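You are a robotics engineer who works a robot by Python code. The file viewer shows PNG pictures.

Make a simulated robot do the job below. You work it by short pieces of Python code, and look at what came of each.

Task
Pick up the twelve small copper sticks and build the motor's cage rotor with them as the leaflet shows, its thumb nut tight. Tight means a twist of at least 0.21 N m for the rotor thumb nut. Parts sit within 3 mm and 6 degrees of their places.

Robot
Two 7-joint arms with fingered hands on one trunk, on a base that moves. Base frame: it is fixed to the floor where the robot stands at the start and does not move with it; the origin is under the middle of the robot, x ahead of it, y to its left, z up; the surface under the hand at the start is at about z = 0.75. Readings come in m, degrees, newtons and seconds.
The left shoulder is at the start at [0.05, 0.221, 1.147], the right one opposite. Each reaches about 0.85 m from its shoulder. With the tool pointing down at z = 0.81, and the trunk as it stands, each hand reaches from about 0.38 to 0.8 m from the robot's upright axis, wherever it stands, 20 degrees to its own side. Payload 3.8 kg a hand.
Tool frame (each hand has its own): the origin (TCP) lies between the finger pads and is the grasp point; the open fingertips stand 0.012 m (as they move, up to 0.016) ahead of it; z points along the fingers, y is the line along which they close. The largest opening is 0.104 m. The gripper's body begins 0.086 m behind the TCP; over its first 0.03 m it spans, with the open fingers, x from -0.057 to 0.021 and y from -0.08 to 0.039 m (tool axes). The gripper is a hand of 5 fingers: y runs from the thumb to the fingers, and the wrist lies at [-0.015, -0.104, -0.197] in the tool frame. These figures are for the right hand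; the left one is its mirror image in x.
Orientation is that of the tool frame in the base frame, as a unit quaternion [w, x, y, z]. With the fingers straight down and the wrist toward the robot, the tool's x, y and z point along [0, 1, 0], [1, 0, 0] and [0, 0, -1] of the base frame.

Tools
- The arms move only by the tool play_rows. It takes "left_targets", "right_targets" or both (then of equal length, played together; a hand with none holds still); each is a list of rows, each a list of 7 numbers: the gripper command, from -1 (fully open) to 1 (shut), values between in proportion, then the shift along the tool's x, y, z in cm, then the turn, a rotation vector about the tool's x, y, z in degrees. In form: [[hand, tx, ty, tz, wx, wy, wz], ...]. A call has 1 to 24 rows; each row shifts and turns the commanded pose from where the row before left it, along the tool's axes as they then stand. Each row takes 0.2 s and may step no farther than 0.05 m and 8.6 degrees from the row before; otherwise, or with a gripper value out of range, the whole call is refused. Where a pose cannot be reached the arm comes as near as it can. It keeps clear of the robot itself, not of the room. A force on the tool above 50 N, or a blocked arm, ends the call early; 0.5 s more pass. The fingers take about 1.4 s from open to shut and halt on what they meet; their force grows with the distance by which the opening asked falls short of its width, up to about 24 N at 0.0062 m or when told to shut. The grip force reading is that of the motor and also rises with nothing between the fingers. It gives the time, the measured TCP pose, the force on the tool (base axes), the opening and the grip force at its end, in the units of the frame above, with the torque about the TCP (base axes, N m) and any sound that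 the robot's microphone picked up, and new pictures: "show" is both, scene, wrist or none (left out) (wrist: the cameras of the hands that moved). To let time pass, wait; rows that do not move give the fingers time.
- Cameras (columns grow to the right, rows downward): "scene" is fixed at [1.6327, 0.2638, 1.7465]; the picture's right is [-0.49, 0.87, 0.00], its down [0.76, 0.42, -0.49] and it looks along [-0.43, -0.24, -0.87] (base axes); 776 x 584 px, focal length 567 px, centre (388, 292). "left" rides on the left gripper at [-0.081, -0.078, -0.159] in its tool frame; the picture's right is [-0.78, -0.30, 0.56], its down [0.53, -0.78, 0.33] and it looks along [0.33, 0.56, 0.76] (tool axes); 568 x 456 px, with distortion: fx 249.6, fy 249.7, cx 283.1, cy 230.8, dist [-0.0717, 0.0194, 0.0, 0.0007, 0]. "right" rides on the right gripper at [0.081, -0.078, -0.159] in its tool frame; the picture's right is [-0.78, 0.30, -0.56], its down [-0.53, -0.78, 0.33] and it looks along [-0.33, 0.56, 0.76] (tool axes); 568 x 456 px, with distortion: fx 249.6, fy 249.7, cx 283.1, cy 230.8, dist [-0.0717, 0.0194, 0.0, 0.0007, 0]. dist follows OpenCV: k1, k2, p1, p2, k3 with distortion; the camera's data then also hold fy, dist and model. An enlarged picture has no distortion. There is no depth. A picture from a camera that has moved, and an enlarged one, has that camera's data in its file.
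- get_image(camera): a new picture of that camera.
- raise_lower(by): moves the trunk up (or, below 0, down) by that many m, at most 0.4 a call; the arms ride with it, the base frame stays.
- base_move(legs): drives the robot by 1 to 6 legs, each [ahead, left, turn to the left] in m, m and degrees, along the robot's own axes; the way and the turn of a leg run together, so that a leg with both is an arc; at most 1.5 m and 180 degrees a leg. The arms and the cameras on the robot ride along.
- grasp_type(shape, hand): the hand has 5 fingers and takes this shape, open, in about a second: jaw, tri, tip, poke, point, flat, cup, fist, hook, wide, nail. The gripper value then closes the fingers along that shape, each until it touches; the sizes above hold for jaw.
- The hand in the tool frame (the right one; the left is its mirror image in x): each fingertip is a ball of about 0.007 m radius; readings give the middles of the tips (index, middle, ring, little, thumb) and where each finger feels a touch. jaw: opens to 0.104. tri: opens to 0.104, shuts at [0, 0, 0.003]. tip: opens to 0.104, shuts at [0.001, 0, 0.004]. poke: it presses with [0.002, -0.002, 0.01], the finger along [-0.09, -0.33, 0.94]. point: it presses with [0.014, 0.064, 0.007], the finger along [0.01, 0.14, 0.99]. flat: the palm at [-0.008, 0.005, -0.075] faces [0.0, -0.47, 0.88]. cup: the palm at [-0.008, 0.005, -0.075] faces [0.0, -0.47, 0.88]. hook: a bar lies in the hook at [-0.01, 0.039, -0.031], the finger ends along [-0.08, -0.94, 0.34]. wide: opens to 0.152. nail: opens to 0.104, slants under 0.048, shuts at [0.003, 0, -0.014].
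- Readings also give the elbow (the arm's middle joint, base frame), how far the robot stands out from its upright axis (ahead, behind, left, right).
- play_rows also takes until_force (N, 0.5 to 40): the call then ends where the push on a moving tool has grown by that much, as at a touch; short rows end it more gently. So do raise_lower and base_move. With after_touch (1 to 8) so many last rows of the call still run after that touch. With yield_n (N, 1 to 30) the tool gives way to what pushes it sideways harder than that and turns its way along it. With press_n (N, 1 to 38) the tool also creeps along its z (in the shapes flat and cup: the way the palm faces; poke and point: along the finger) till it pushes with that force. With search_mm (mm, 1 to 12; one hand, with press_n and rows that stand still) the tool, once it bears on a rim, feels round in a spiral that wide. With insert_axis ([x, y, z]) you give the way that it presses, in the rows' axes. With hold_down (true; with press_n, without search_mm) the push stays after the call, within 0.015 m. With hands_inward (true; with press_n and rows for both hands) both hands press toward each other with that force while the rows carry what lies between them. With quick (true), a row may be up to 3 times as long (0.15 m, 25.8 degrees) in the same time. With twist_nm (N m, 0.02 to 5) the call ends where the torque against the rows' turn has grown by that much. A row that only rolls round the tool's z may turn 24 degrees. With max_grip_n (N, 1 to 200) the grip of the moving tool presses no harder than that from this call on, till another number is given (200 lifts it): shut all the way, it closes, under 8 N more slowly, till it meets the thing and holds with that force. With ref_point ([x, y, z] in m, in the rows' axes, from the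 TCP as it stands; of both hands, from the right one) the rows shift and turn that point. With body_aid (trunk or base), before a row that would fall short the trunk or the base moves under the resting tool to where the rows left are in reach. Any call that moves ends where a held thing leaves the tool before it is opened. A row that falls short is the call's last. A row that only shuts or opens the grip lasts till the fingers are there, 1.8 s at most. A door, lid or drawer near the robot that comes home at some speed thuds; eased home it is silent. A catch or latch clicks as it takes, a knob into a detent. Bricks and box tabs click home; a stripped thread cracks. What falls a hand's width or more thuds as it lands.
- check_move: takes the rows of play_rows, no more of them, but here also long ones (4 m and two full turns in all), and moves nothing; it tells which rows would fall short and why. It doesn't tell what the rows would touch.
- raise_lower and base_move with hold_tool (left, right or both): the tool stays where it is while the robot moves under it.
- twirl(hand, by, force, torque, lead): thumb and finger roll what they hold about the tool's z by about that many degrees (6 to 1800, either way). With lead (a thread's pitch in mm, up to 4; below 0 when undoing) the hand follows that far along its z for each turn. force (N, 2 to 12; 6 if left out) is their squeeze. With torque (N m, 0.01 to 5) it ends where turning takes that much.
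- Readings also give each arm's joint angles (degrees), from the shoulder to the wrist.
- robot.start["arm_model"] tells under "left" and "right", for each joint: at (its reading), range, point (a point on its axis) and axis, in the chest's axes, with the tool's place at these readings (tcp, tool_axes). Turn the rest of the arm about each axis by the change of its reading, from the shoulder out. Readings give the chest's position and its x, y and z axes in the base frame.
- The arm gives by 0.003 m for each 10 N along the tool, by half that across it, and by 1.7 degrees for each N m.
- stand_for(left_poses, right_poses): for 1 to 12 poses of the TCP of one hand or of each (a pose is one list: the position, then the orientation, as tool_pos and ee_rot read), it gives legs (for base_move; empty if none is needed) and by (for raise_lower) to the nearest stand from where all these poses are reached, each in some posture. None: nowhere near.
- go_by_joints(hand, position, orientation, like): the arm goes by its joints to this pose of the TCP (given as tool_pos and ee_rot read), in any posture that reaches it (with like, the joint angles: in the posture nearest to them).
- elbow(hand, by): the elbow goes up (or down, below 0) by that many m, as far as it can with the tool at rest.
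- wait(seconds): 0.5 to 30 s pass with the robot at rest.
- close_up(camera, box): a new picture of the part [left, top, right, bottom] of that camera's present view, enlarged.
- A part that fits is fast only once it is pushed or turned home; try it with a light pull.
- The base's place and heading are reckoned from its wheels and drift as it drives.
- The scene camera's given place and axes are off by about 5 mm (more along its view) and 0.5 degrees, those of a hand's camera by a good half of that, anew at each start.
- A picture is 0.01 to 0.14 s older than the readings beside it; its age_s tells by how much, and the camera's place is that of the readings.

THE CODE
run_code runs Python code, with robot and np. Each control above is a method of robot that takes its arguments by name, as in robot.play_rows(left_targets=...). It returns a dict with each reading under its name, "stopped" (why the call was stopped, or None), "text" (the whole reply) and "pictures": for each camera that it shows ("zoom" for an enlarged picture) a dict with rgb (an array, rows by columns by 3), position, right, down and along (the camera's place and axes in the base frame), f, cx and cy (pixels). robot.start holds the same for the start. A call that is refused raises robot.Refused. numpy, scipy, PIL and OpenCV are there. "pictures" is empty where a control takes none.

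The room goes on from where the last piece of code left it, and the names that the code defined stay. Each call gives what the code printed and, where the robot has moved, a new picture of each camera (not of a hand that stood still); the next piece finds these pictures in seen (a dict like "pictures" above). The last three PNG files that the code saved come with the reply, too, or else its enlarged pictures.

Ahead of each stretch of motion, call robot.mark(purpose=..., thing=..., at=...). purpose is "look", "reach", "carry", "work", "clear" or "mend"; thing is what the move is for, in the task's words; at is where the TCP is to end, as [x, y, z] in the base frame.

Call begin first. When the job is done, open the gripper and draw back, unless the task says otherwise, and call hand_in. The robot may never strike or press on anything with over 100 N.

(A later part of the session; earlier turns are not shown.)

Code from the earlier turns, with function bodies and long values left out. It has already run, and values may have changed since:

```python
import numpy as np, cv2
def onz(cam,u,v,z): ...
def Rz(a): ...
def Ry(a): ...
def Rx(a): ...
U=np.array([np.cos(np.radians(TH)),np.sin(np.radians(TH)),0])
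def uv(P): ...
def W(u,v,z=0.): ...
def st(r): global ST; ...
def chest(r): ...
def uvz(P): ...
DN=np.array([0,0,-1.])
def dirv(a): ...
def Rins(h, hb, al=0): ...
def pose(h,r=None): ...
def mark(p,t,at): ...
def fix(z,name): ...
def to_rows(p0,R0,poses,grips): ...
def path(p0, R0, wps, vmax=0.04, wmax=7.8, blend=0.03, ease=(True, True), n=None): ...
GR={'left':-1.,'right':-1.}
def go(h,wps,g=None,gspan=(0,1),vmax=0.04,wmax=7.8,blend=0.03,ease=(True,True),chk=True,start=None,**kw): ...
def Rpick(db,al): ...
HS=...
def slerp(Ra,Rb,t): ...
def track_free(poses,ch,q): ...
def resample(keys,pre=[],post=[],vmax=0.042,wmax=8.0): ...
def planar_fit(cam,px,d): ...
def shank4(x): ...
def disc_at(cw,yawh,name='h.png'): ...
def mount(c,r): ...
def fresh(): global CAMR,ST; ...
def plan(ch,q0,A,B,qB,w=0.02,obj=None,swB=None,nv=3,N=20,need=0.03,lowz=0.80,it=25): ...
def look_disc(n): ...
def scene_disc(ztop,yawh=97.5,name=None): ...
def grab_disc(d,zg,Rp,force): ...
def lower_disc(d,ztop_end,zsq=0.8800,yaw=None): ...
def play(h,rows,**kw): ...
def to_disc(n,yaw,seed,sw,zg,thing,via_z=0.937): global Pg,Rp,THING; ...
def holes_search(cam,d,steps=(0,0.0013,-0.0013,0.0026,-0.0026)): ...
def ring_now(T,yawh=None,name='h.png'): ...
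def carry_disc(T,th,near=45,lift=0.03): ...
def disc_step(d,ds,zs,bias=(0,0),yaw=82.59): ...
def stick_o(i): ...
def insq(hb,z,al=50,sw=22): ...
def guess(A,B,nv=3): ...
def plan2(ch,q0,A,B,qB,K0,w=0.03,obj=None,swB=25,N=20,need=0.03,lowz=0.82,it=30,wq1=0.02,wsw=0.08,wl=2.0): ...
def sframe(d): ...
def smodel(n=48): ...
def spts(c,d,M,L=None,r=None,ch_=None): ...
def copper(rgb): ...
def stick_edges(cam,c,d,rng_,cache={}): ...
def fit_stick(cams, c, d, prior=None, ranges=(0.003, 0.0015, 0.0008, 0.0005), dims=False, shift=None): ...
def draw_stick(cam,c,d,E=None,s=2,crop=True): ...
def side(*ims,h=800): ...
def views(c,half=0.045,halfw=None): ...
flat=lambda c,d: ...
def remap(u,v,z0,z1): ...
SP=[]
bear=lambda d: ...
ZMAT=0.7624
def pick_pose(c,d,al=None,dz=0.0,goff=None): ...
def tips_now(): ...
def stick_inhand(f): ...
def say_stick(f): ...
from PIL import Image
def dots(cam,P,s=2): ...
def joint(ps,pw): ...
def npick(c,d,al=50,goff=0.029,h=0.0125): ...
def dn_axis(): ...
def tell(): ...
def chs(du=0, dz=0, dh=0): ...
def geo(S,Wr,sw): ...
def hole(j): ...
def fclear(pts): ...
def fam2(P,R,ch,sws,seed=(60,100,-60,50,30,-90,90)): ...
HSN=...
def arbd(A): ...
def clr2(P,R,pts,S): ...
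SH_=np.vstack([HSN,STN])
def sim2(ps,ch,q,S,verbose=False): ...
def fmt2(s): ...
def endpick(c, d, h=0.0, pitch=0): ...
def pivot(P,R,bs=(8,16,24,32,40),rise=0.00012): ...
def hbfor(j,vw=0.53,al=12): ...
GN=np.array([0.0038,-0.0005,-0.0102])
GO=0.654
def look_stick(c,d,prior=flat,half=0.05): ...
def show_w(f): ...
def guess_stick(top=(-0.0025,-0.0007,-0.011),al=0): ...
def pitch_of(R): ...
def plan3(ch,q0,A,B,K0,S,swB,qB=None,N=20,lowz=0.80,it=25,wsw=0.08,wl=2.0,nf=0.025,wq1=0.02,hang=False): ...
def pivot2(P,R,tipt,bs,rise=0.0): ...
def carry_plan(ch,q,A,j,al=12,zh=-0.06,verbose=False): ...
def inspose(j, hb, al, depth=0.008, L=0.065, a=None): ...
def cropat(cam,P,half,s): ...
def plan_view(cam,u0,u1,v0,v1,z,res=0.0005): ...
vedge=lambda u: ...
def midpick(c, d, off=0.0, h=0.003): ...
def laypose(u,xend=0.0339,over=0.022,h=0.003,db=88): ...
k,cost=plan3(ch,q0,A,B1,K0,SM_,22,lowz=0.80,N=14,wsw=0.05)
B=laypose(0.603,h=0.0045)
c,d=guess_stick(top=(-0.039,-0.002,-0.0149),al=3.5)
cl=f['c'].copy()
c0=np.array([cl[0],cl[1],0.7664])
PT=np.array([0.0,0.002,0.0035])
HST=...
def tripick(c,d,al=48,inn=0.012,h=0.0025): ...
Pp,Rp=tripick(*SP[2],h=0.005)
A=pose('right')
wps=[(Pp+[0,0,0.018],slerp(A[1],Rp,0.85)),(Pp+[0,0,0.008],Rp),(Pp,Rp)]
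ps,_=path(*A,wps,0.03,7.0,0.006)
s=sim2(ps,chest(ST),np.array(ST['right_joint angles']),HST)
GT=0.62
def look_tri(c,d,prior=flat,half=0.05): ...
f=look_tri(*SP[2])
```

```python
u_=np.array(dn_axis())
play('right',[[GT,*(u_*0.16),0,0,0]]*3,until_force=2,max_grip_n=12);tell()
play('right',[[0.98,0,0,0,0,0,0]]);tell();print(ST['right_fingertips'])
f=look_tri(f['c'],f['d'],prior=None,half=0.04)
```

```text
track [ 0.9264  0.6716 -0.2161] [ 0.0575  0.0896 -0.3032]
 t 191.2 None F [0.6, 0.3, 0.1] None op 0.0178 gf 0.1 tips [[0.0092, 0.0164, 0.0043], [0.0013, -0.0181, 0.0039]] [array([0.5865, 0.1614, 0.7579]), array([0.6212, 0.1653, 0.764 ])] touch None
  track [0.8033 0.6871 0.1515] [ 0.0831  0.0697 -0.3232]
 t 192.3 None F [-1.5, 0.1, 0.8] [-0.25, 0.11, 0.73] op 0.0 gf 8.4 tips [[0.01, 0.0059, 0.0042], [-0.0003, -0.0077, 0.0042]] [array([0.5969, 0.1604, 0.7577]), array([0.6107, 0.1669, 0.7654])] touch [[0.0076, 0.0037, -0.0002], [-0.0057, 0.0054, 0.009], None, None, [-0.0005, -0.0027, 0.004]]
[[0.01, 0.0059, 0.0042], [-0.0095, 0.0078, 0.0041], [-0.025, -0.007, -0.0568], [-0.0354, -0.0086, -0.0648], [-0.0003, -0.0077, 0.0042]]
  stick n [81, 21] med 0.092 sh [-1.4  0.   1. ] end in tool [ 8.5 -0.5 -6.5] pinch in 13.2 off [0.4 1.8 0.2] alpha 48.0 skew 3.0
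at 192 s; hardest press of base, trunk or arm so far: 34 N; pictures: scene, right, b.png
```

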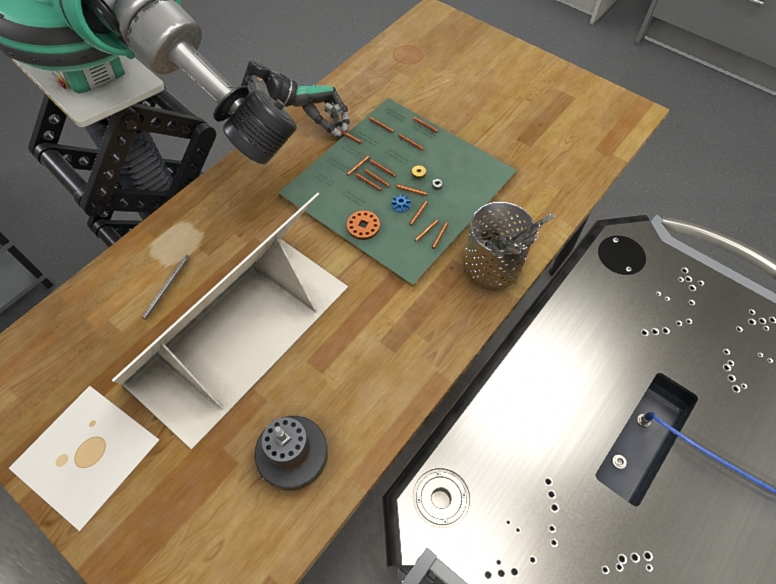

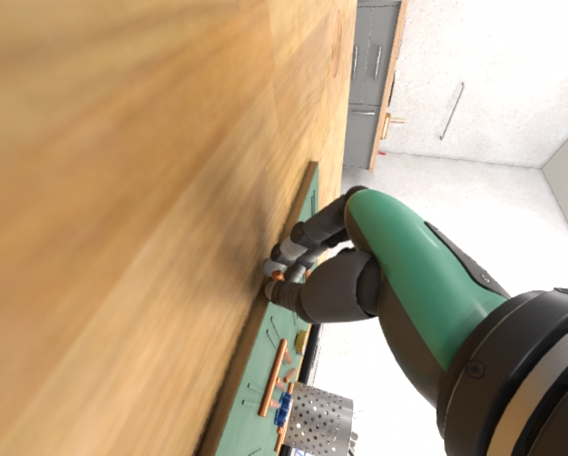

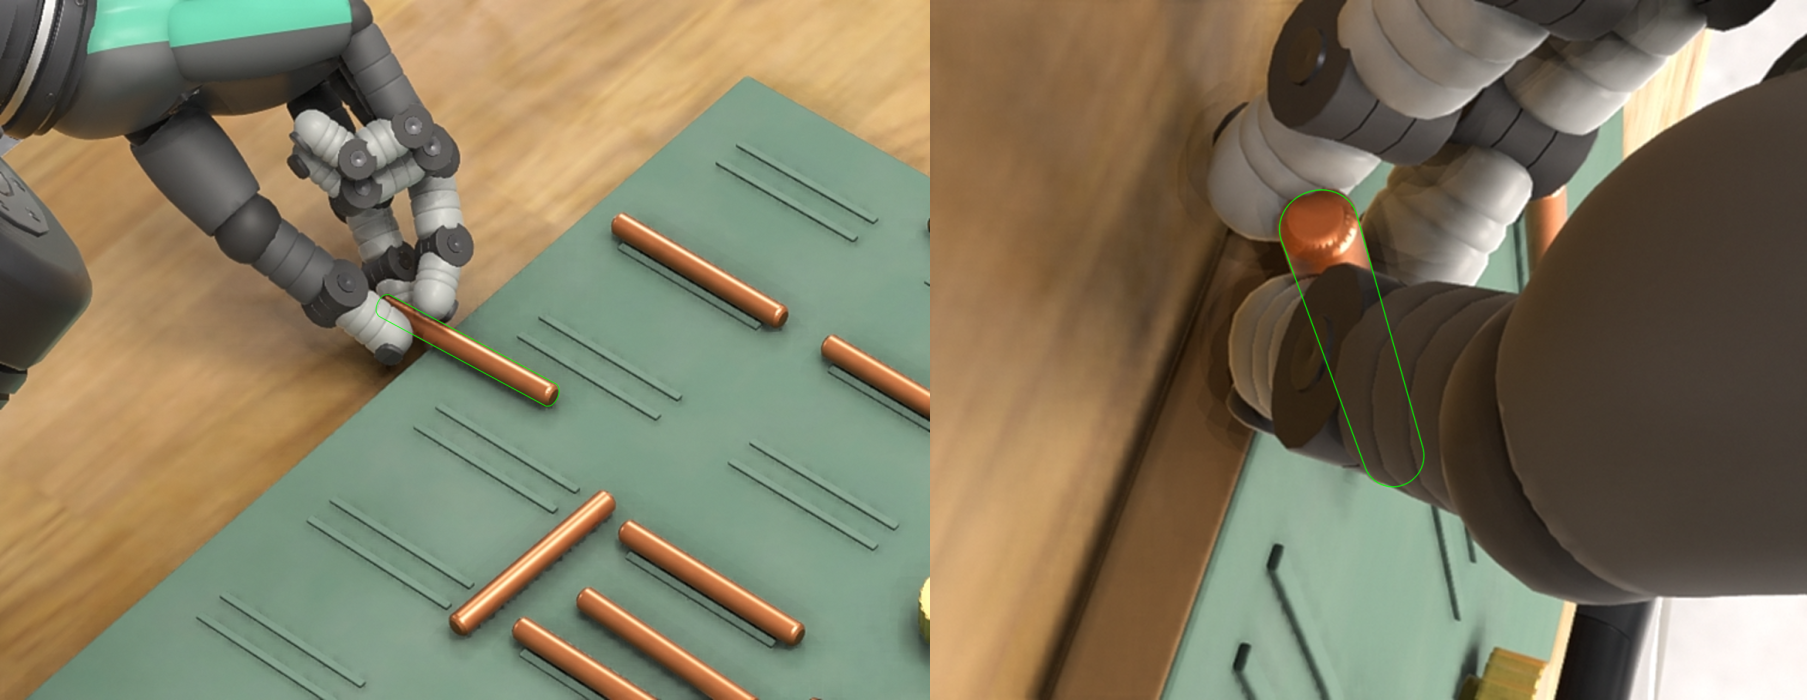

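```python
p,R=pose('right');pin=p+R@PT;db=bear(-R[:,0]-DN*(-R[:,0]@DN));d0=dirv(db);print(db)
ps=[]
for t in (0.05,0.16,0.3,0.45,0.6,0.75,0.88,0.96,1.0):
    Rn=Rpick(db,48*(1-t));b=t*np.pi/2;ps.append((pin+d0*0.045*(1-np.cos(b))+np.array([0,0,0.068*np.sin(b)])-Rn@PT,Rn))
mark('carry','copper stick 1',ps[-1][0]);GC=0.98
play('right',to_rows(p,R,ps,[GC]*len(ps)));tell();print(ST['right_fingertips'],ST['right_joint angles'])
p,R=pose('right');zs,zw=views(p+R@np.array([-0.015,0,0.03]),0.05);Image.fromarray(side(zs['rgb'],zw['rgb'],h=700)).save('b.png')
```

```text
88.2171938949128
  track [ 0.875  -2.3177  0.5425] [ 0.1905 -0.0357 -0.0995]
 t 194.7 None F [-0.4, 0.1, 0.4] None op 0.0 gf 11.8 tips [[0.0091, 0.0028, 0.0041], [-0.0003, 0.0, 0.0021]] [array([0.6011, 0.1995, 0.8333]), array([0.6041, 0.2088, 0.8354])] touch None
[[0.0091, 0.0028, 0.0041], [-0.0088, 0.0037, 0.002], [-0.0245, -0.0034, -0.0664], [-0.0368, -0.0065, -0.071], [-0.0003, 0.0, 0.0021]] [17.1, 110.7, -54.3, 127.1, 28.3, -16.2, 70.0]
at 195 s; hardest press of base, trunk or arm so far: 34 N; pictures: scene, right, b.png
```

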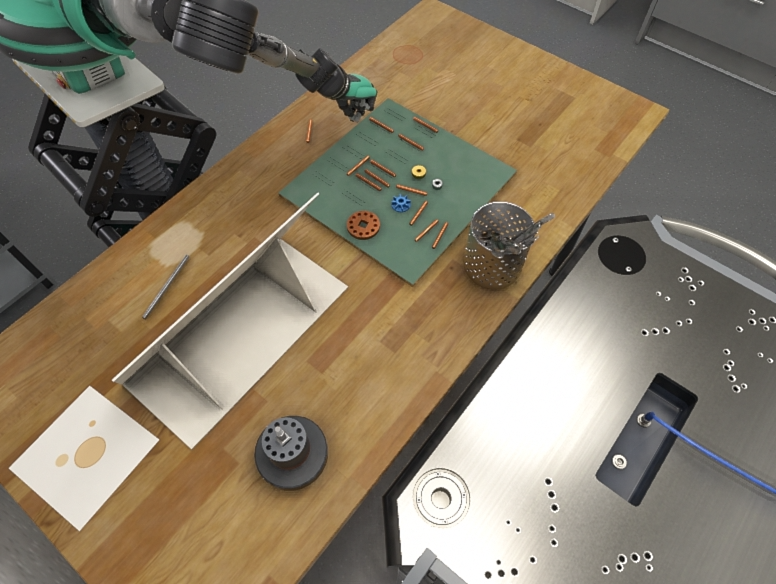

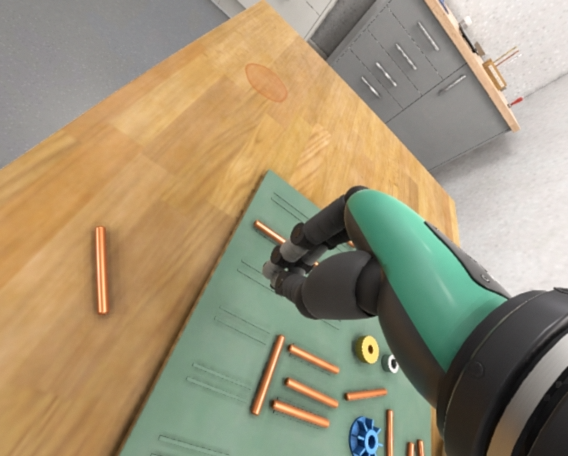

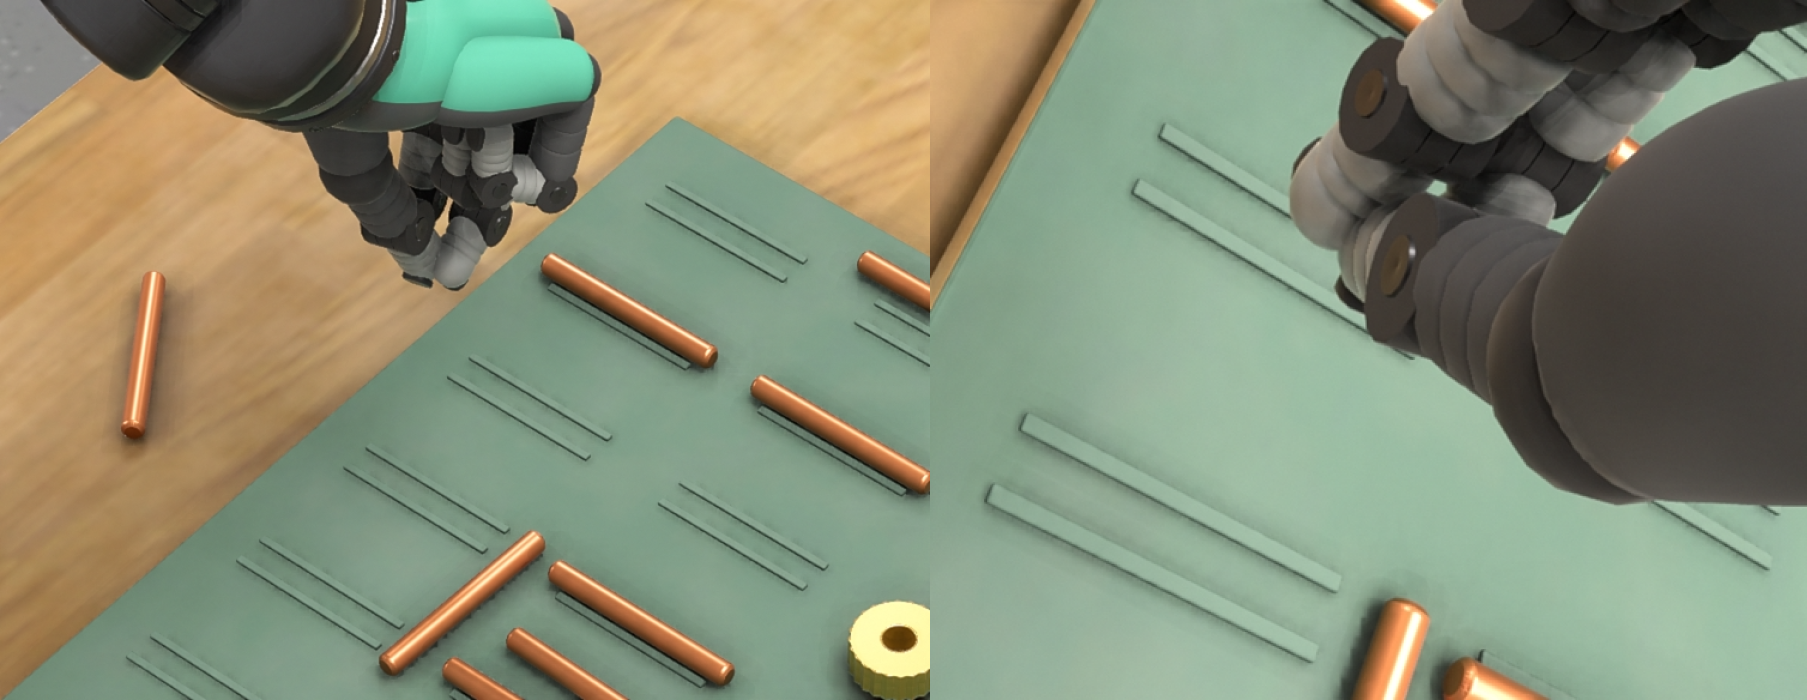

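```python
ZTAB=0.750
zs,zw=views(W(0.66,0.11,0.755),0.06)
cam=fix(robot.get_image(camera='scene')['pictures']['scene'],'scene')
a=onz(cam,310.5,120.5,0.755);b=onz(cam,308,141,0.755);print(uvz(a),uvz(b))
zs,zw=views((a+b)/2,0.055);f=fit_stick([zs,zw],(a+b)/2,b-a,prior=flat,shift=1,ranges=(0.004,0.003,0.0015,0.0008,0.0005));print(uvz(f['c']),bear(f['d']),f['n'],f['med'],f['sh']);SP[2]=[f['c'],f['d']]
Image.fromarray(side(*[draw_stick(cm,f['c']-(f['sh'] if k==1 else 0),f['d'],s=2) for k,cm in enumerate([zs,zw])],h=600)).save('b.png')
GOFF=0.036-0.0105;LST=0.036+GOFF
def endpick(c,d,h=0.0,pitch=0,roll=0,z=None):
    d=np.array([d[0],d[1],0]);d/=np.linalg.norm(d);R=Rpick(bear(d)+180,pitch)@Rx(roll);pin=c-d*GOFF;pin=np.array([pin[0],pin[1],(z or ZMAT)+0.004+h]);return pin-R@GN,R
def approach(B,swB,g,S=HSN,lowz=0.80,pre=[],dry=False,K0=None,N=14,up_=0.022,vmax=0.042,wmax=8.0,gspan=(0,0.7),qB=None,wsw=0.05,verbose=False):
    ch=chest(ST);q0=np.array(ST['right_joint angles']);A=pose('right');A1=A;qA=q0
    if pre: ps,_=path(*A,pre,0.02,5,0.005);qA=track_free(ps,ch,q0)[-1][0];A1=pre[-1]
    B1=(B[0]+[0,0,up_],B[1])
    if K0 is None: K0=[((1-t)*A1[0]+t*B1[0]+[0,0,0.02],slerp(A1[1],B1[1],t)) for t in (0.33,0.67)]
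    k,cost=plan3(ch,qA,A1,B1,K0,S,swB,lowz=lowz,N=N,wsw=wsw,qB=qB)
    wps=resample(k,pre=pre,post=[B]);ps,_=path(*A,wps,vmax,wmax,0.015);s=sim2(ps,ch,q0,S,verbose);print(fmt2(s),len(ps))
    ok=s['err']<0.002 and s['marg'].min()>3 and s['fore']>0.008 and s['leaf']>0.015 and s['cup']>0.012
    if dry or not ok: print('not run');return None
    return go('right',wps,g=g,gspan=gspan,vmax=vmax,wmax=wmax,blend=0.015)
c,d=SP[1];B=endpick(c,-d,h=0.011)
approach(B,55,0.73,dry=True,verbose=True)
```

```text
[0.6076 0.072  0.755 ] [0.6631 0.1121 0.755 ]
[0.6368 0.0902 0.7534] 39.91473314825871 [46, 82] 0.5304623641425205 [-0.0005 -0.0003  0.0006]
   [0.608 0.22  0.835] [ 18 110 -56 126  28 -18  72] sw  38 fore 0.199 leaf 0.215 cup 0.328 arb 0.571 low 0.841
   [0.616 0.241 0.832] [ 19 111 -58 125  30 -20  76] sw  39 fore 0.194 leaf 0.206 cup 0.304 arb 0.563 low 0.837
   [0.626 0.266 0.827] [ 20 111 -59 123  32 -22  79] sw  40 fore 0.187 leaf 0.196 cup 0.276 arb 0.553 low 0.833
   [0.636 0.291 0.823] [ 20 111 -60 121  34 -25  83] sw  41 fore 0.180 leaf 0.187 cup 0.250 arb 0.544 low 0.828
   [0.647 0.316 0.819] [ 21 111 -62 119  36 -27  86] sw  42 fore 0.172 leaf 0.177 cup 0.224 arb 0.534 low 0.824
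   [0.659 0.34  0.815] [ 22 111 -63 116  38 -30  90] sw  43 fore 0.164 leaf 0.168 cup 0.199 arb 0.522 low 0.820
   [0.671 0.364 0.811] [ 22 110 -64 114  39 -32  95] sw  44 fore 0.155 leaf 0.158 cup 0.177 arb 0.501 low 0.815
   [0.683 0.388 0.807] [ 23 110 -66 111  41 -34  99] sw  45 fore 0.145 leaf 0.149 cup 0.156 arb 0.478 low 0.812
   [0.696 0.411 0.803] [ 23 109 -67 108  42 -36 104] sw  45 fore 0.136 leaf 0.140 cup 0.134 arb 0.455 low 0.808
   [0.71  0.434 0.799] [ 23 108 -68 105  43 -39 108] sw  46 fore 0.126 leaf 0.132 cup 0.107 arb 0.434 low 0.804
   [0.724 0.457 0.795] [ 24 106 -69 101  45 -41 112] sw  47 fore 0.116 leaf 0.125 cup 0.082 arb 0.413 low 0.801
   [0.737 0.48  0.791] [ 24 105 -69  97  47 -43 116] sw  47 fore 0.107 leaf 0.121 cup 0.062 arb 0.393 low 0.797
   [0.745 0.492 0.781] [ 24 103 -70  93  48 -43 118] sw  47 fore 0.099 leaf 0.119 cup 0.054 arb 0.382 low 0.787
   [0.745 0.493 0.767] [ 23 100 -70  92  46 -43 119] sw  47 fore 0.094 leaf 0.119 cup 0.053 arb 0.380 low 0.773
q[ 23 100 -70  92  46 -43 119] sw  47 err0.000 marg 18(j4) dq  5 fore0.094 leaf0.119 cup0.053 arb0.380 low0.773 14
not run
at 196 s; hardest press of base, trunk or arm so far: 34 N; pictures: b.png
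```

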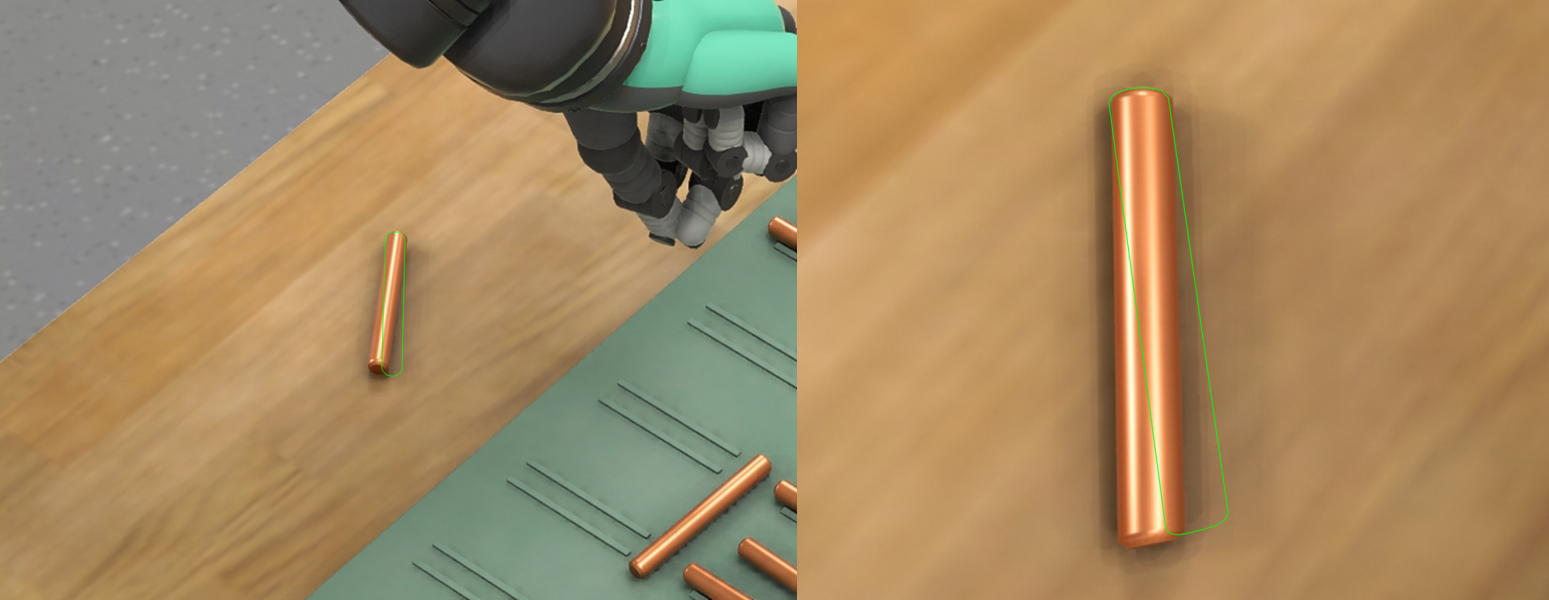

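```python
GO=0.73
c,d=SP[1];B=endpick(c,-d,h=0.011);mark('reach','copper stick by its end',B[0])
st(robot.grasp_type(shape='nail',hand='right'));GR['right']=-1;fresh()
approach(B,55,GO);tell()
f=look_stick(*SP[1]);show_w(f);print(uvz(f['c']),bear(f['d']),ST['right_joint angles'])
```

```text
q[ 23 100 -70  92  46 -43 119] sw  47 err0.000 marg 17(j4) dq  4 fore0.094 leaf0.119 cup0.053 arb0.380 low0.773 14
  track [ 2.089  -2.2311  0.8255] [ 0.0883  0.3708 -0.0868]
 t 200.1 None F [0.6, 0.4, -0.2] None op 0.0147 gf 0.0 tips [[0.0026, 0.0143, -0.0136], [0.0034, -0.0149, -0.015]] [array([0.7452, 0.5073, 0.7799]), array([0.7415, 0.4783, 0.7815])] touch None
  stick n [3, 118] med 0.026 sh [ 0.2  0.3 -0.2] end in tool [-5.9 -1.  -1. ] alpha 0.3 skew -0.1
[0.7164 0.4949 0.7671] -5.56103154209072 [24.0, 100.7, -71.3, 91.7, 46.4, -42.5, 119.7]
at 200 s; hardest press of base, trunk or arm so far: 34 N; pictures: scene, right, b.png
```

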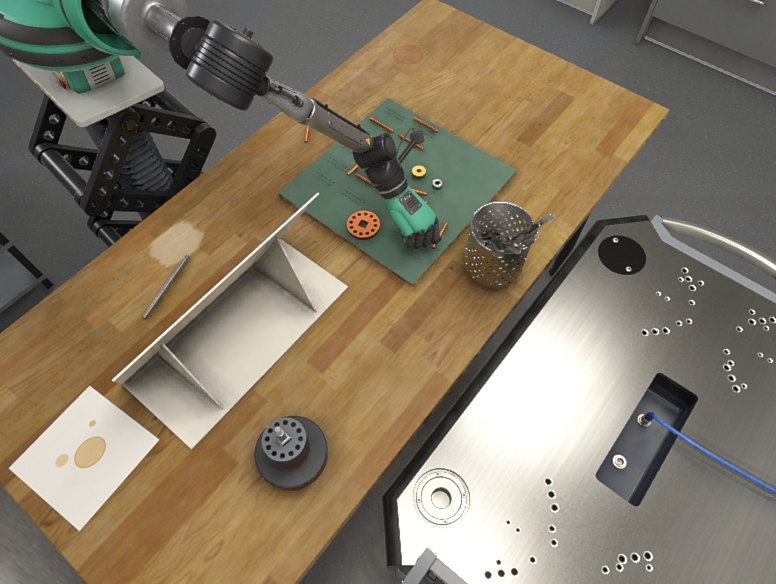

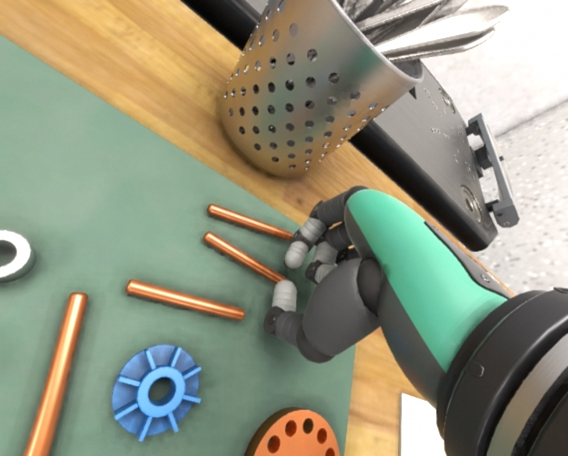

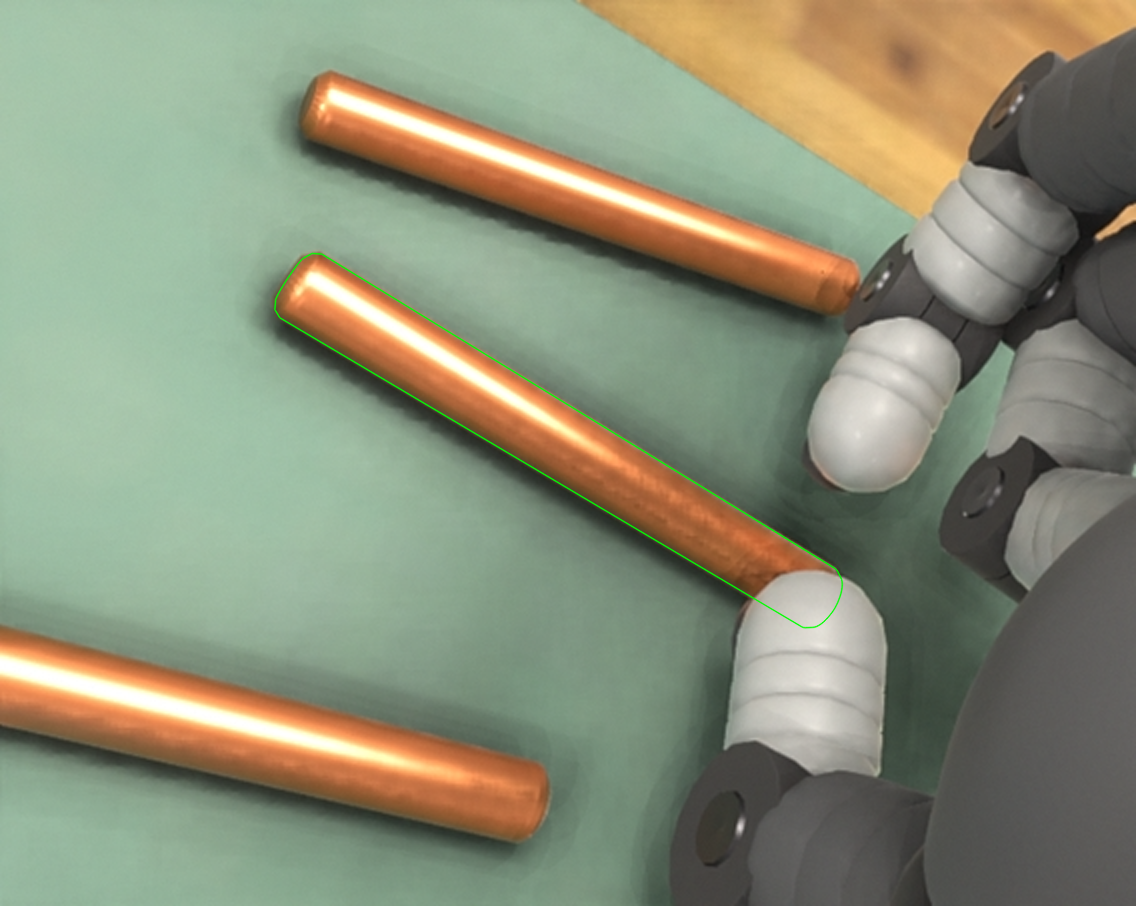

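```python
XE=-0.007
def pinch(f,xe=None,yo=0.0,force=5,npress=4,nshut=5,zg=-0.012):
    xe=XE if xe is None else xe
    dx=f['top'][0]-xe;at=f['top']+f['dt']*(GN[0]-f['top'][0])/f['dt'][0];dy=at[1]-yo;dz=max(at[2]-zg-0.006,0)
    rows=[[GO,dx*70,dy*70,dz*40,0,0,0],[GO,dx*30,dy*30,dz*60,0,0,0]]+[[GO,0,0,0,0,0,0]]*npress+[[1,0,0,0,0,0,0]]*nshut
    play('right',rows,press_n=3,max_grip_n=force);tell()
pinch(f,yo=0.0003)
f=look_stick(f['c'],f['d']);show_w(f)
```

```text
track [0. 0. 0.] [0. 0. 0.]
 t 203.2 None F [0.8, 0.7, 2.3] [0.32, 0.54, 1.59] op 0.0035 gf 4.8 tips [[0.0038, 0.0073, -0.014], [0.003, -0.0116, -0.0162]] [array([0.7403, 0.5004, 0.7686]), array([0.7392, 0.4815, 0.7708])] touch [[0.004, 0.0058, -0.0091], None, None, None, [0.0019, -0.0052, -0.0126]]
  stick n [12, 118] med 0.039 sh [ 1.  -1.2 -0.4] end in tool [ -7.2  -1.4 -12.4] alpha 0.4 skew 0.7
at 203 s; hardest press of base, trunk or arm so far: 34 N; pictures: scene, right, b.png
```

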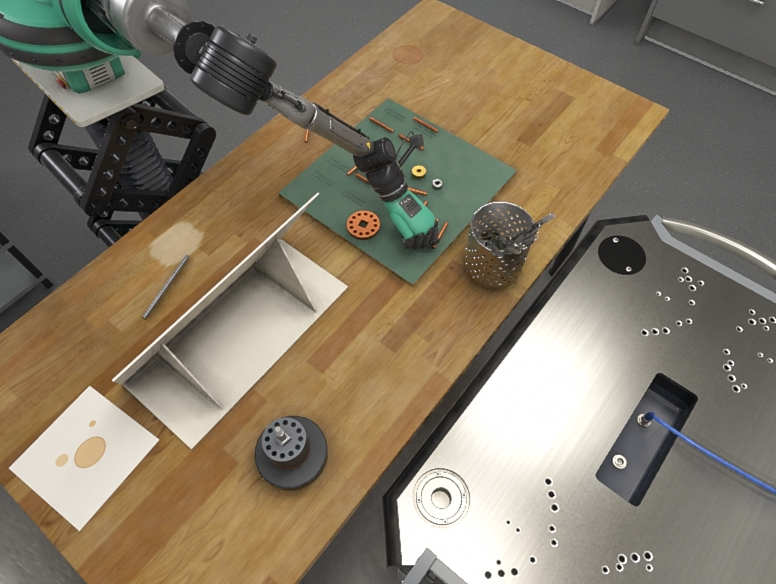

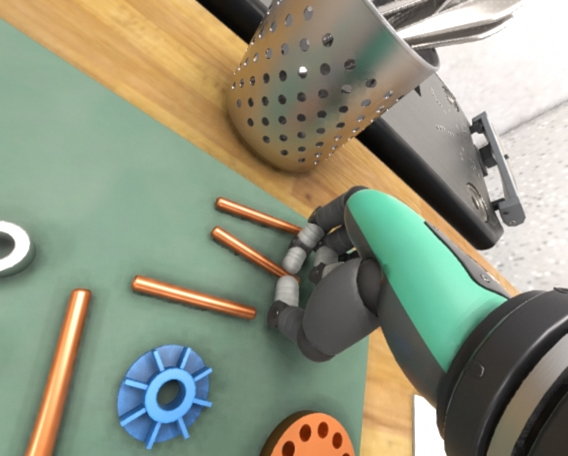

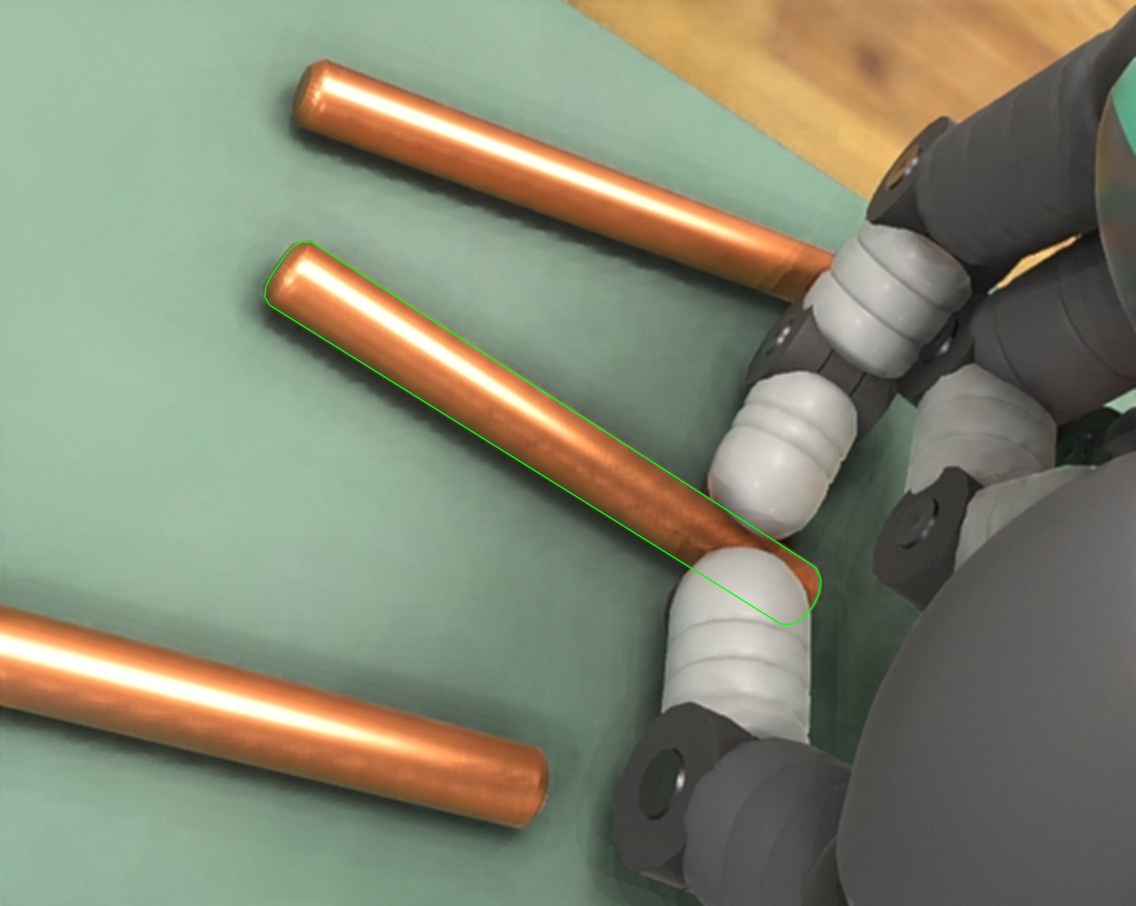

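```python
def raise_arc(P,R,tipt,bs,adv=None):
    tip=P+R@tipt;out=[];adv=U*0.03 if adv is None else adv
    sg=-1 if pitch_of(R@Ry(-5))>pitch_of(R) else 1
    for b in bs:
        Rn=R@Ry(sg*b);T=tip+np.array([0,0,0.002*b/45+0.02*(max(0,b-45)/30)**2])+adv*(max(0,b-40)/35)**2;out.append((T-Rn@tipt,Rn))
    return out
ch=chest(ST);q0=np.array(ST['right_joint angles']);p,R=pose('right')
pv=raise_arc(p,R,f['top']+f['dt']*0.072,(3,9,16,23.5,31,38.5,46,53,60,66,71,74,75),adv=U*0.04)
s=sim2(pv,ch,q0,SH_,True);print(fmt2(s))
if s['marg'].min()>3 and s['cup']>0.012:
    mark('carry','copper stick',pv[-1][0]);play('right',to_rows(p,R,pv,[1]*len(pv)));tell()
    if not ST['stopped']:
        f=look_stick(*guess_stick(top=(-0.007,-0.002,-0.0128),al=4),prior=None);show_w(f)
```

```text
[0.744 0.493 0.758] [ 24  98 -70  89  48 -46 116] sw  45 fore 0.096 leaf 0.130 cup 0.052 arb 0.383 low 0.761
   [0.744 0.493 0.765] [ 25  96 -67  88  51 -54 107] sw  40 fore 0.104 leaf 0.150 cup 0.051 arb 0.388 low 0.762
   [0.744 0.493 0.774] [ 27  93 -64  85  53 -63  99] sw  35 fore 0.112 leaf 0.174 cup 0.049 arb 0.396 low 0.762
   [0.743 0.493 0.782] [ 29  89 -61  81  52 -72  91] sw  29 fore 0.112 leaf 0.196 cup 0.047 arb 0.405 low 0.763
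   [0.74  0.493 0.791] [ 31  84 -58  76  49 -81  83] sw  22 fore 0.109 leaf 0.215 cup 0.045 arb 0.416 low 0.763
   [0.737 0.493 0.799] [ 35  78 -57  70  44 -90  76] sw  16 fore 0.107 leaf 0.228 cup 0.044 arb 0.429 low 0.764
   [0.734 0.494 0.807] [ 39  72 -58  63  39 -96  68] sw  11 fore 0.111 leaf 0.234 cup 0.042 arb 0.440 low 0.764
   [0.733 0.494 0.815] [  43   67  -59   57   34 -100   62] sw   8 fore 0.119 leaf 0.239 cup 0.042 arb 0.447 low 0.766
   [0.735 0.495 0.824] [  47   63  -62   50   30 -103   56] sw   6 fore 0.131 leaf 0.239 cup 0.041 arb 0.449 low 0.770
   [0.738 0.496 0.834] [  49   60  -64   45   27 -105   51] sw   6 fore 0.142 leaf 0.235 cup 0.040 arb 0.446 low 0.775
   [0.743 0.496 0.842] [  51   58  -66   41   24 -107   47] sw   6 fore 0.150 leaf 0.230 cup 0.040 arb 0.443 low 0.781
   [0.746 0.496 0.848] [  51   57  -67   39   23 -107   45] sw   7 fore 0.154 leaf 0.227 cup 0.040 arb 0.440 low 0.785
   [0.747 0.496 0.85 ] [  52   56  -68   39   23 -107   44] sw   7 fore 0.155 leaf 0.226 cup 0.040 arb 0.439 low 0.786
q[  52   56  -68   39   23 -107   44] sw   7 err0.000 marg  8(j6) dq 10 fore0.096 leaf0.130 cup0.040 arb0.383 low0.761
  track [ 1.5907  1.3207 -0.9291] [ 0.02   -0.3327 -0.2899]
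 t 206.0 None F [-0.2, -0.4, -0.6] None op 0.0015 gf 5.0 tips [[0.0035, 0.0056, -0.0131], [0.0035, -0.0104, -0.0151]] [array([0.7362, 0.5048, 0.8487]), array([0.7326, 0.4891, 0.8492])] touch [[0.0021, 0.0009, -0.0105], None, None, None, [0.0028, -0.0058, -0.0105]]
  stick n [67, 119] med 0.035 sh [-0.5 -2.3  1. ] end in tool [ -6.8  -1.1 -12.4] alpha 4.6 skew -1.6
at 206 s; hardest press of base, trunk or arm so far: 34 N; pictures: scene, right, b.png
```

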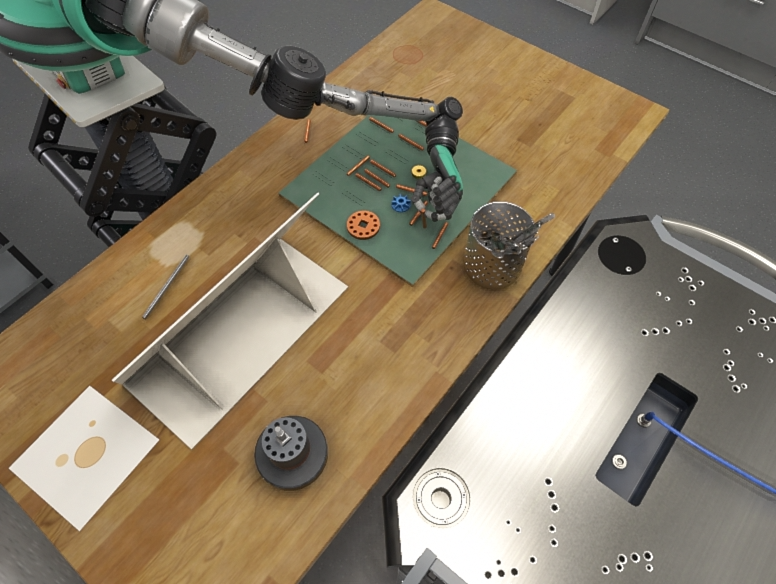

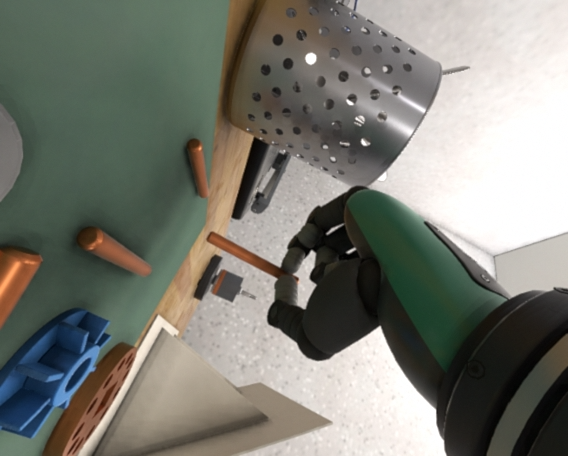

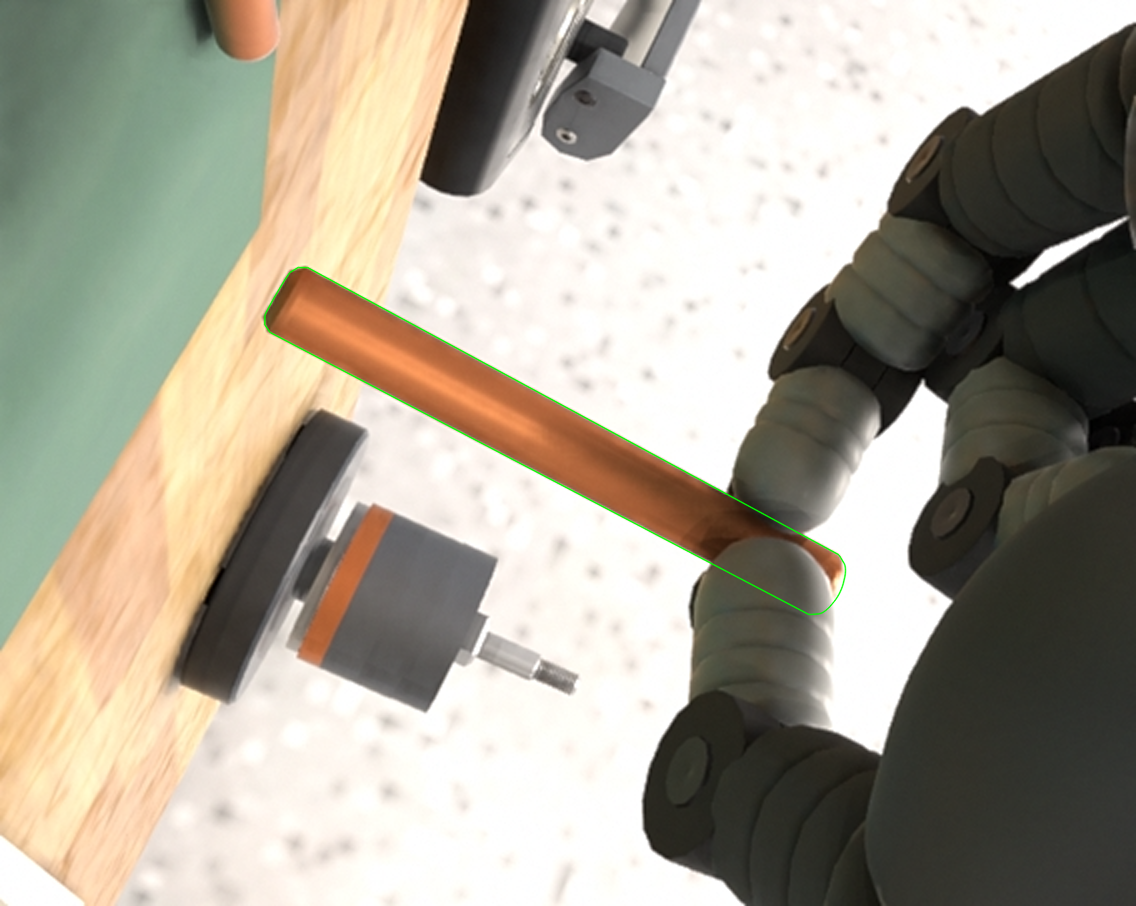

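```python
for i in range(2):
    st(robot.wait(seconds=2.5));fresh();print(ST['clock'],ST['stopped'],ST['right_opening'],ST['right_gripper_force'],ST.get('right_touch'))
    if not ST.get('right_touch'): break
    f=look_stick(f['c'],f['d'],prior=None);print('   at pinch',(f['top']+f['dt']*(0.003-f['top'][0]))*1000,'tip',(f['top']+f['dt']*0.072)*1000)
show_w(f)
```

```text
208.5 None 0.0015 5.3 [[0.0027, 0.0018, -0.0103], None, None, None, [0.0024, -0.005, -0.0113]]
  stick n [67, 119] med 0.034 sh [-0.4 -2.   0.9] end in tool [ -6.8  -1.  -12.3] alpha 4.9 skew -1.5
   at pinch [  2.9614  -1.295  -11.4904] tip [64.9638 -2.891  -6.1895]
211.0 None 0.0015 5.7 [[0.0016, 0.0015, -0.0097], None, None, None, [0.0021, -0.0043, -0.0117]]
  stick n [67, 120] med 0.038 sh [-0.6 -2.   1. ] end in tool [ -6.8  -1.  -12.2] alpha 5.0 skew -1.4
   at pinch [  2.9594  -1.2455 -11.3616] tip [64.9459 -2.7616 -5.8939]
at 211 s; hardest press of base, trunk or arm so far: 34 N; pictures: scene, b.png
```

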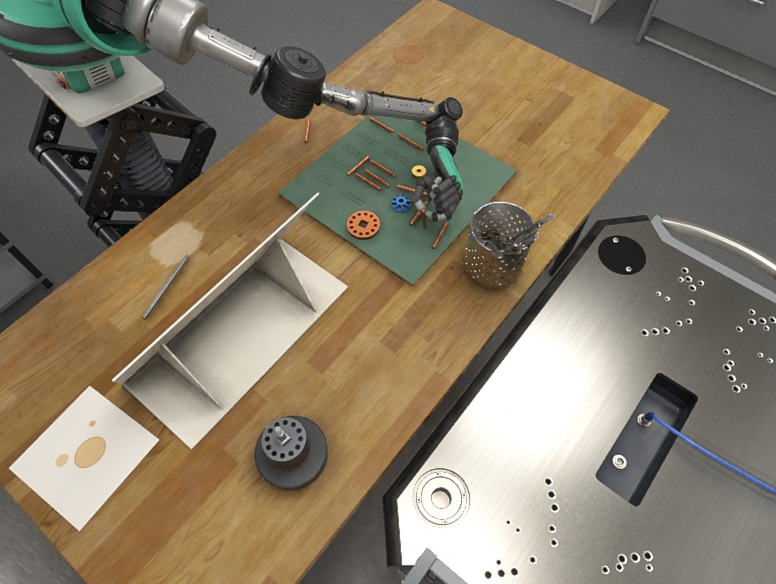

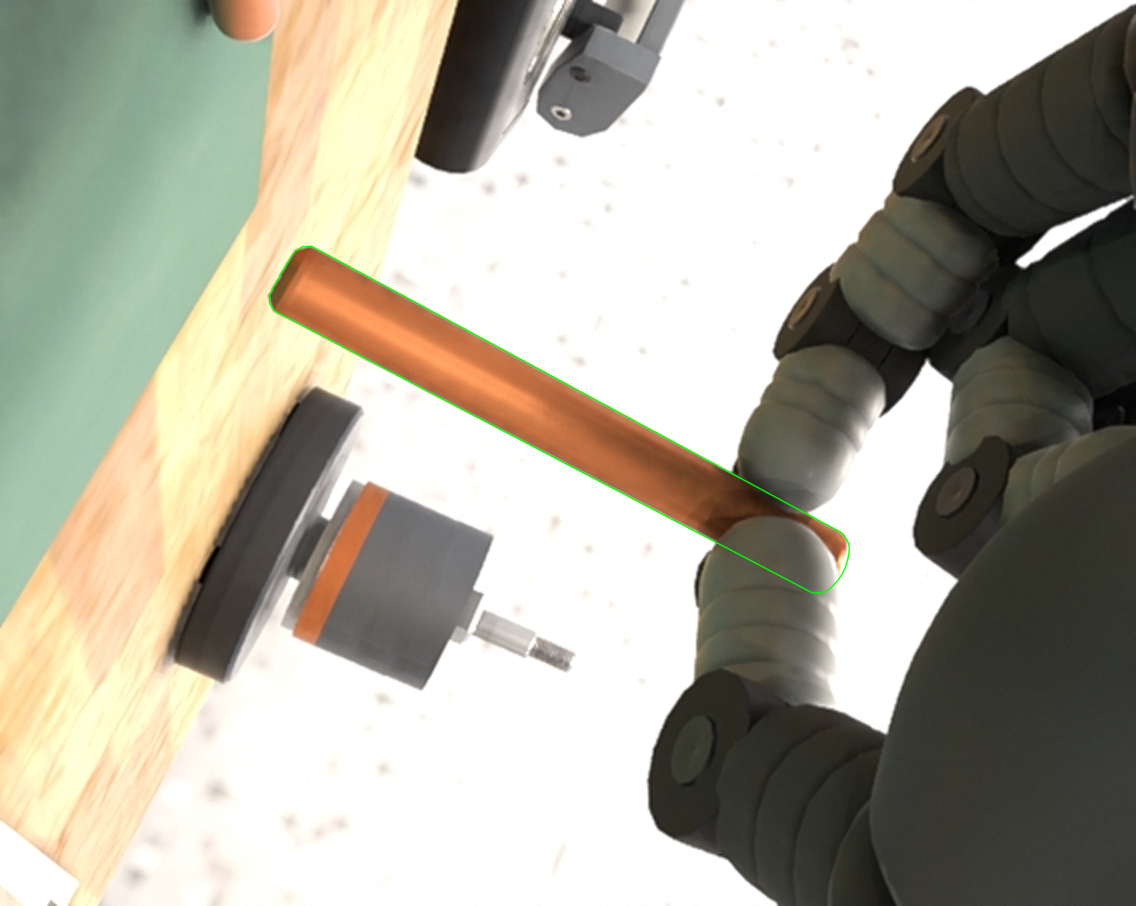

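```python
TIP=f['top']+f['dt']*0.072;DT=f['dt'].copy();AL=11
def inspose(j,hb,al=None,depth=0.008,roll=0,**kw):
    R=Rins('right',hb,al or AL)@Rz(roll);return hole(j)-[0,0,depth]-R@TIP,R
def hbfor(j,vw=0.528,al=None):
    hs=np.arange(-35,5,0.5);return hs[np.argmin([abs(uv(P+R@np.array([-0.015,-0.104,-0.197]))[1]-vw) for P,R in (inspose(j,h,al) for h in hs)])]
def carry_plan(ch,q,A,j,hb,zh=-0.05,roll=0,swB=90):
    B=inspose(j,hb,depth=zh,roll=roll);K0=[]
    for P,R in guess(A,B): K0.append((np.array([P[0],P[1],max(P[2],0.9)]),R))
    k,cost=plan3(ch,q,A,B,K0,SH_,swB,qB=25,hang=True,wsw=0.05,lowz=0.80);return k
J=3;HB=hbfor(J);ch=chest(ST);q0=np.array(ST['right_joint angles']);A=pose('right');print(q0,HB)
k=carry_plan(ch,q0,A,J,HB,zh=-0.045)
Bh=inspose(J,HB,depth=-0.018)
wps=resample(k,post=[Bh]);ps,_=path(*A,wps,0.04,7.5,0.015);s=sim2(ps+[inspose(J,HB,depth=0.007)],ch,q0,SH_,True);print(fmt2(s),len(ps));print([round(pitch_of(R_)) for P_,R_ in ps])
```

```text
[  51.4   56.3  -67.2   38.3   22.  -107.7   43.8] -17.0
   [0.765 0.504 0.851] [  49   60  -67   42   23 -107   44] sw   9 fore 0.142 leaf 0.215 cup 0.036 arb 0.421 low 0.787
   [0.796 0.516 0.857] [  45   66  -66   49   26 -107   45] sw  14 fore 0.122 leaf 0.196 cup 0.037 arb 0.391 low 0.793
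   [0.833 0.529 0.864] [  40   72  -66   54   29 -105   46] sw  20 fore 0.105 leaf 0.178 cup 0.035 arb 0.356 low 0.799
   [0.87  0.541 0.872] [  35   78  -67   59   32 -102   48] sw  27 fore 0.093 leaf 0.165 cup 0.037 arb 0.321 low 0.805
   [0.908 0.549 0.882] [ 31  83 -67  62  37 -99  50] sw  34 fore 0.083 leaf 0.152 cup 0.051 arb 0.287 low 0.814
   [0.946 0.553 0.893] [ 27  89 -69  65  42 -96  52] sw  42 fore 0.072 leaf 0.134 cup 0.070 arb 0.252 low 0.825
   [0.984 0.556 0.904] [ 24  93 -72  67  48 -92  54] sw  49 fore 0.059 leaf 0.112 cup 0.078 arb 0.217 low 0.837
   [1.022 0.559 0.914] [ 22  97 -75  67  53 -88  56] sw  56 fore 0.046 leaf 0.093 cup 0.081 arb 0.184 low 0.848
   [1.06  0.563 0.923] [ 20 100 -79  67  57 -83  56] sw  63 fore 0.034 leaf 0.074 cup 0.091 arb 0.153 low 0.857
   [1.099 0.567 0.931] [ 18 102 -84  65  62 -77  56] sw  71 fore 0.031 leaf 0.065 cup 0.108 arb 0.122 low 0.865
   [1.138 0.57  0.939] [ 16 103 -89  63  66 -72  56] sw  78 fore 0.037 leaf 0.067 cup 0.131 arb 0.086 low 0.872
   [1.177 0.571 0.947] [ 15 103 -95  60  70 -66  55] sw  85 fore 0.043 leaf 0.072 cup 0.159 arb 0.050 low 0.879
   [1.216 0.572 0.955] [  14  102 -102   57   75  -60   55] sw  93 fore 0.048 leaf 0.076 cup 0.190 arb 0.026 low 0.886
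   [1.232 0.572 0.945] [  13   99 -105   53   78  -57   54] sw  98 fore 0.040 leaf 0.080 cup 0.202 arb 0.014 low 0.875
   [1.232 0.572 0.932] [  13   96 -106   50   80  -56   54] sw  99 fore 0.029 leaf 0.082 cup 0.202 arb 0.000 low 0.861
   [1.232 0.572 0.907] [  12   91 -108   45   82  -56   54] sw 102 fore 0.009 leaf 0.090 cup 0.202 arb -0.004 low 0.836
q[  12   91 -108   45   82  -56   54] sw 102 err0.000 marg  8(j6) dq  7 fore0.009 leaf0.065 cup0.035 arb-0.004 low0.787 15
[75, 76, 77, 78, 78, 78, 78, 78, 78, 78, 78, 78, 79, 79, 79]
at 211 s; hardest press of base, trunk or arm so far: 34 N; pictures: none, as the robot has not moved
```

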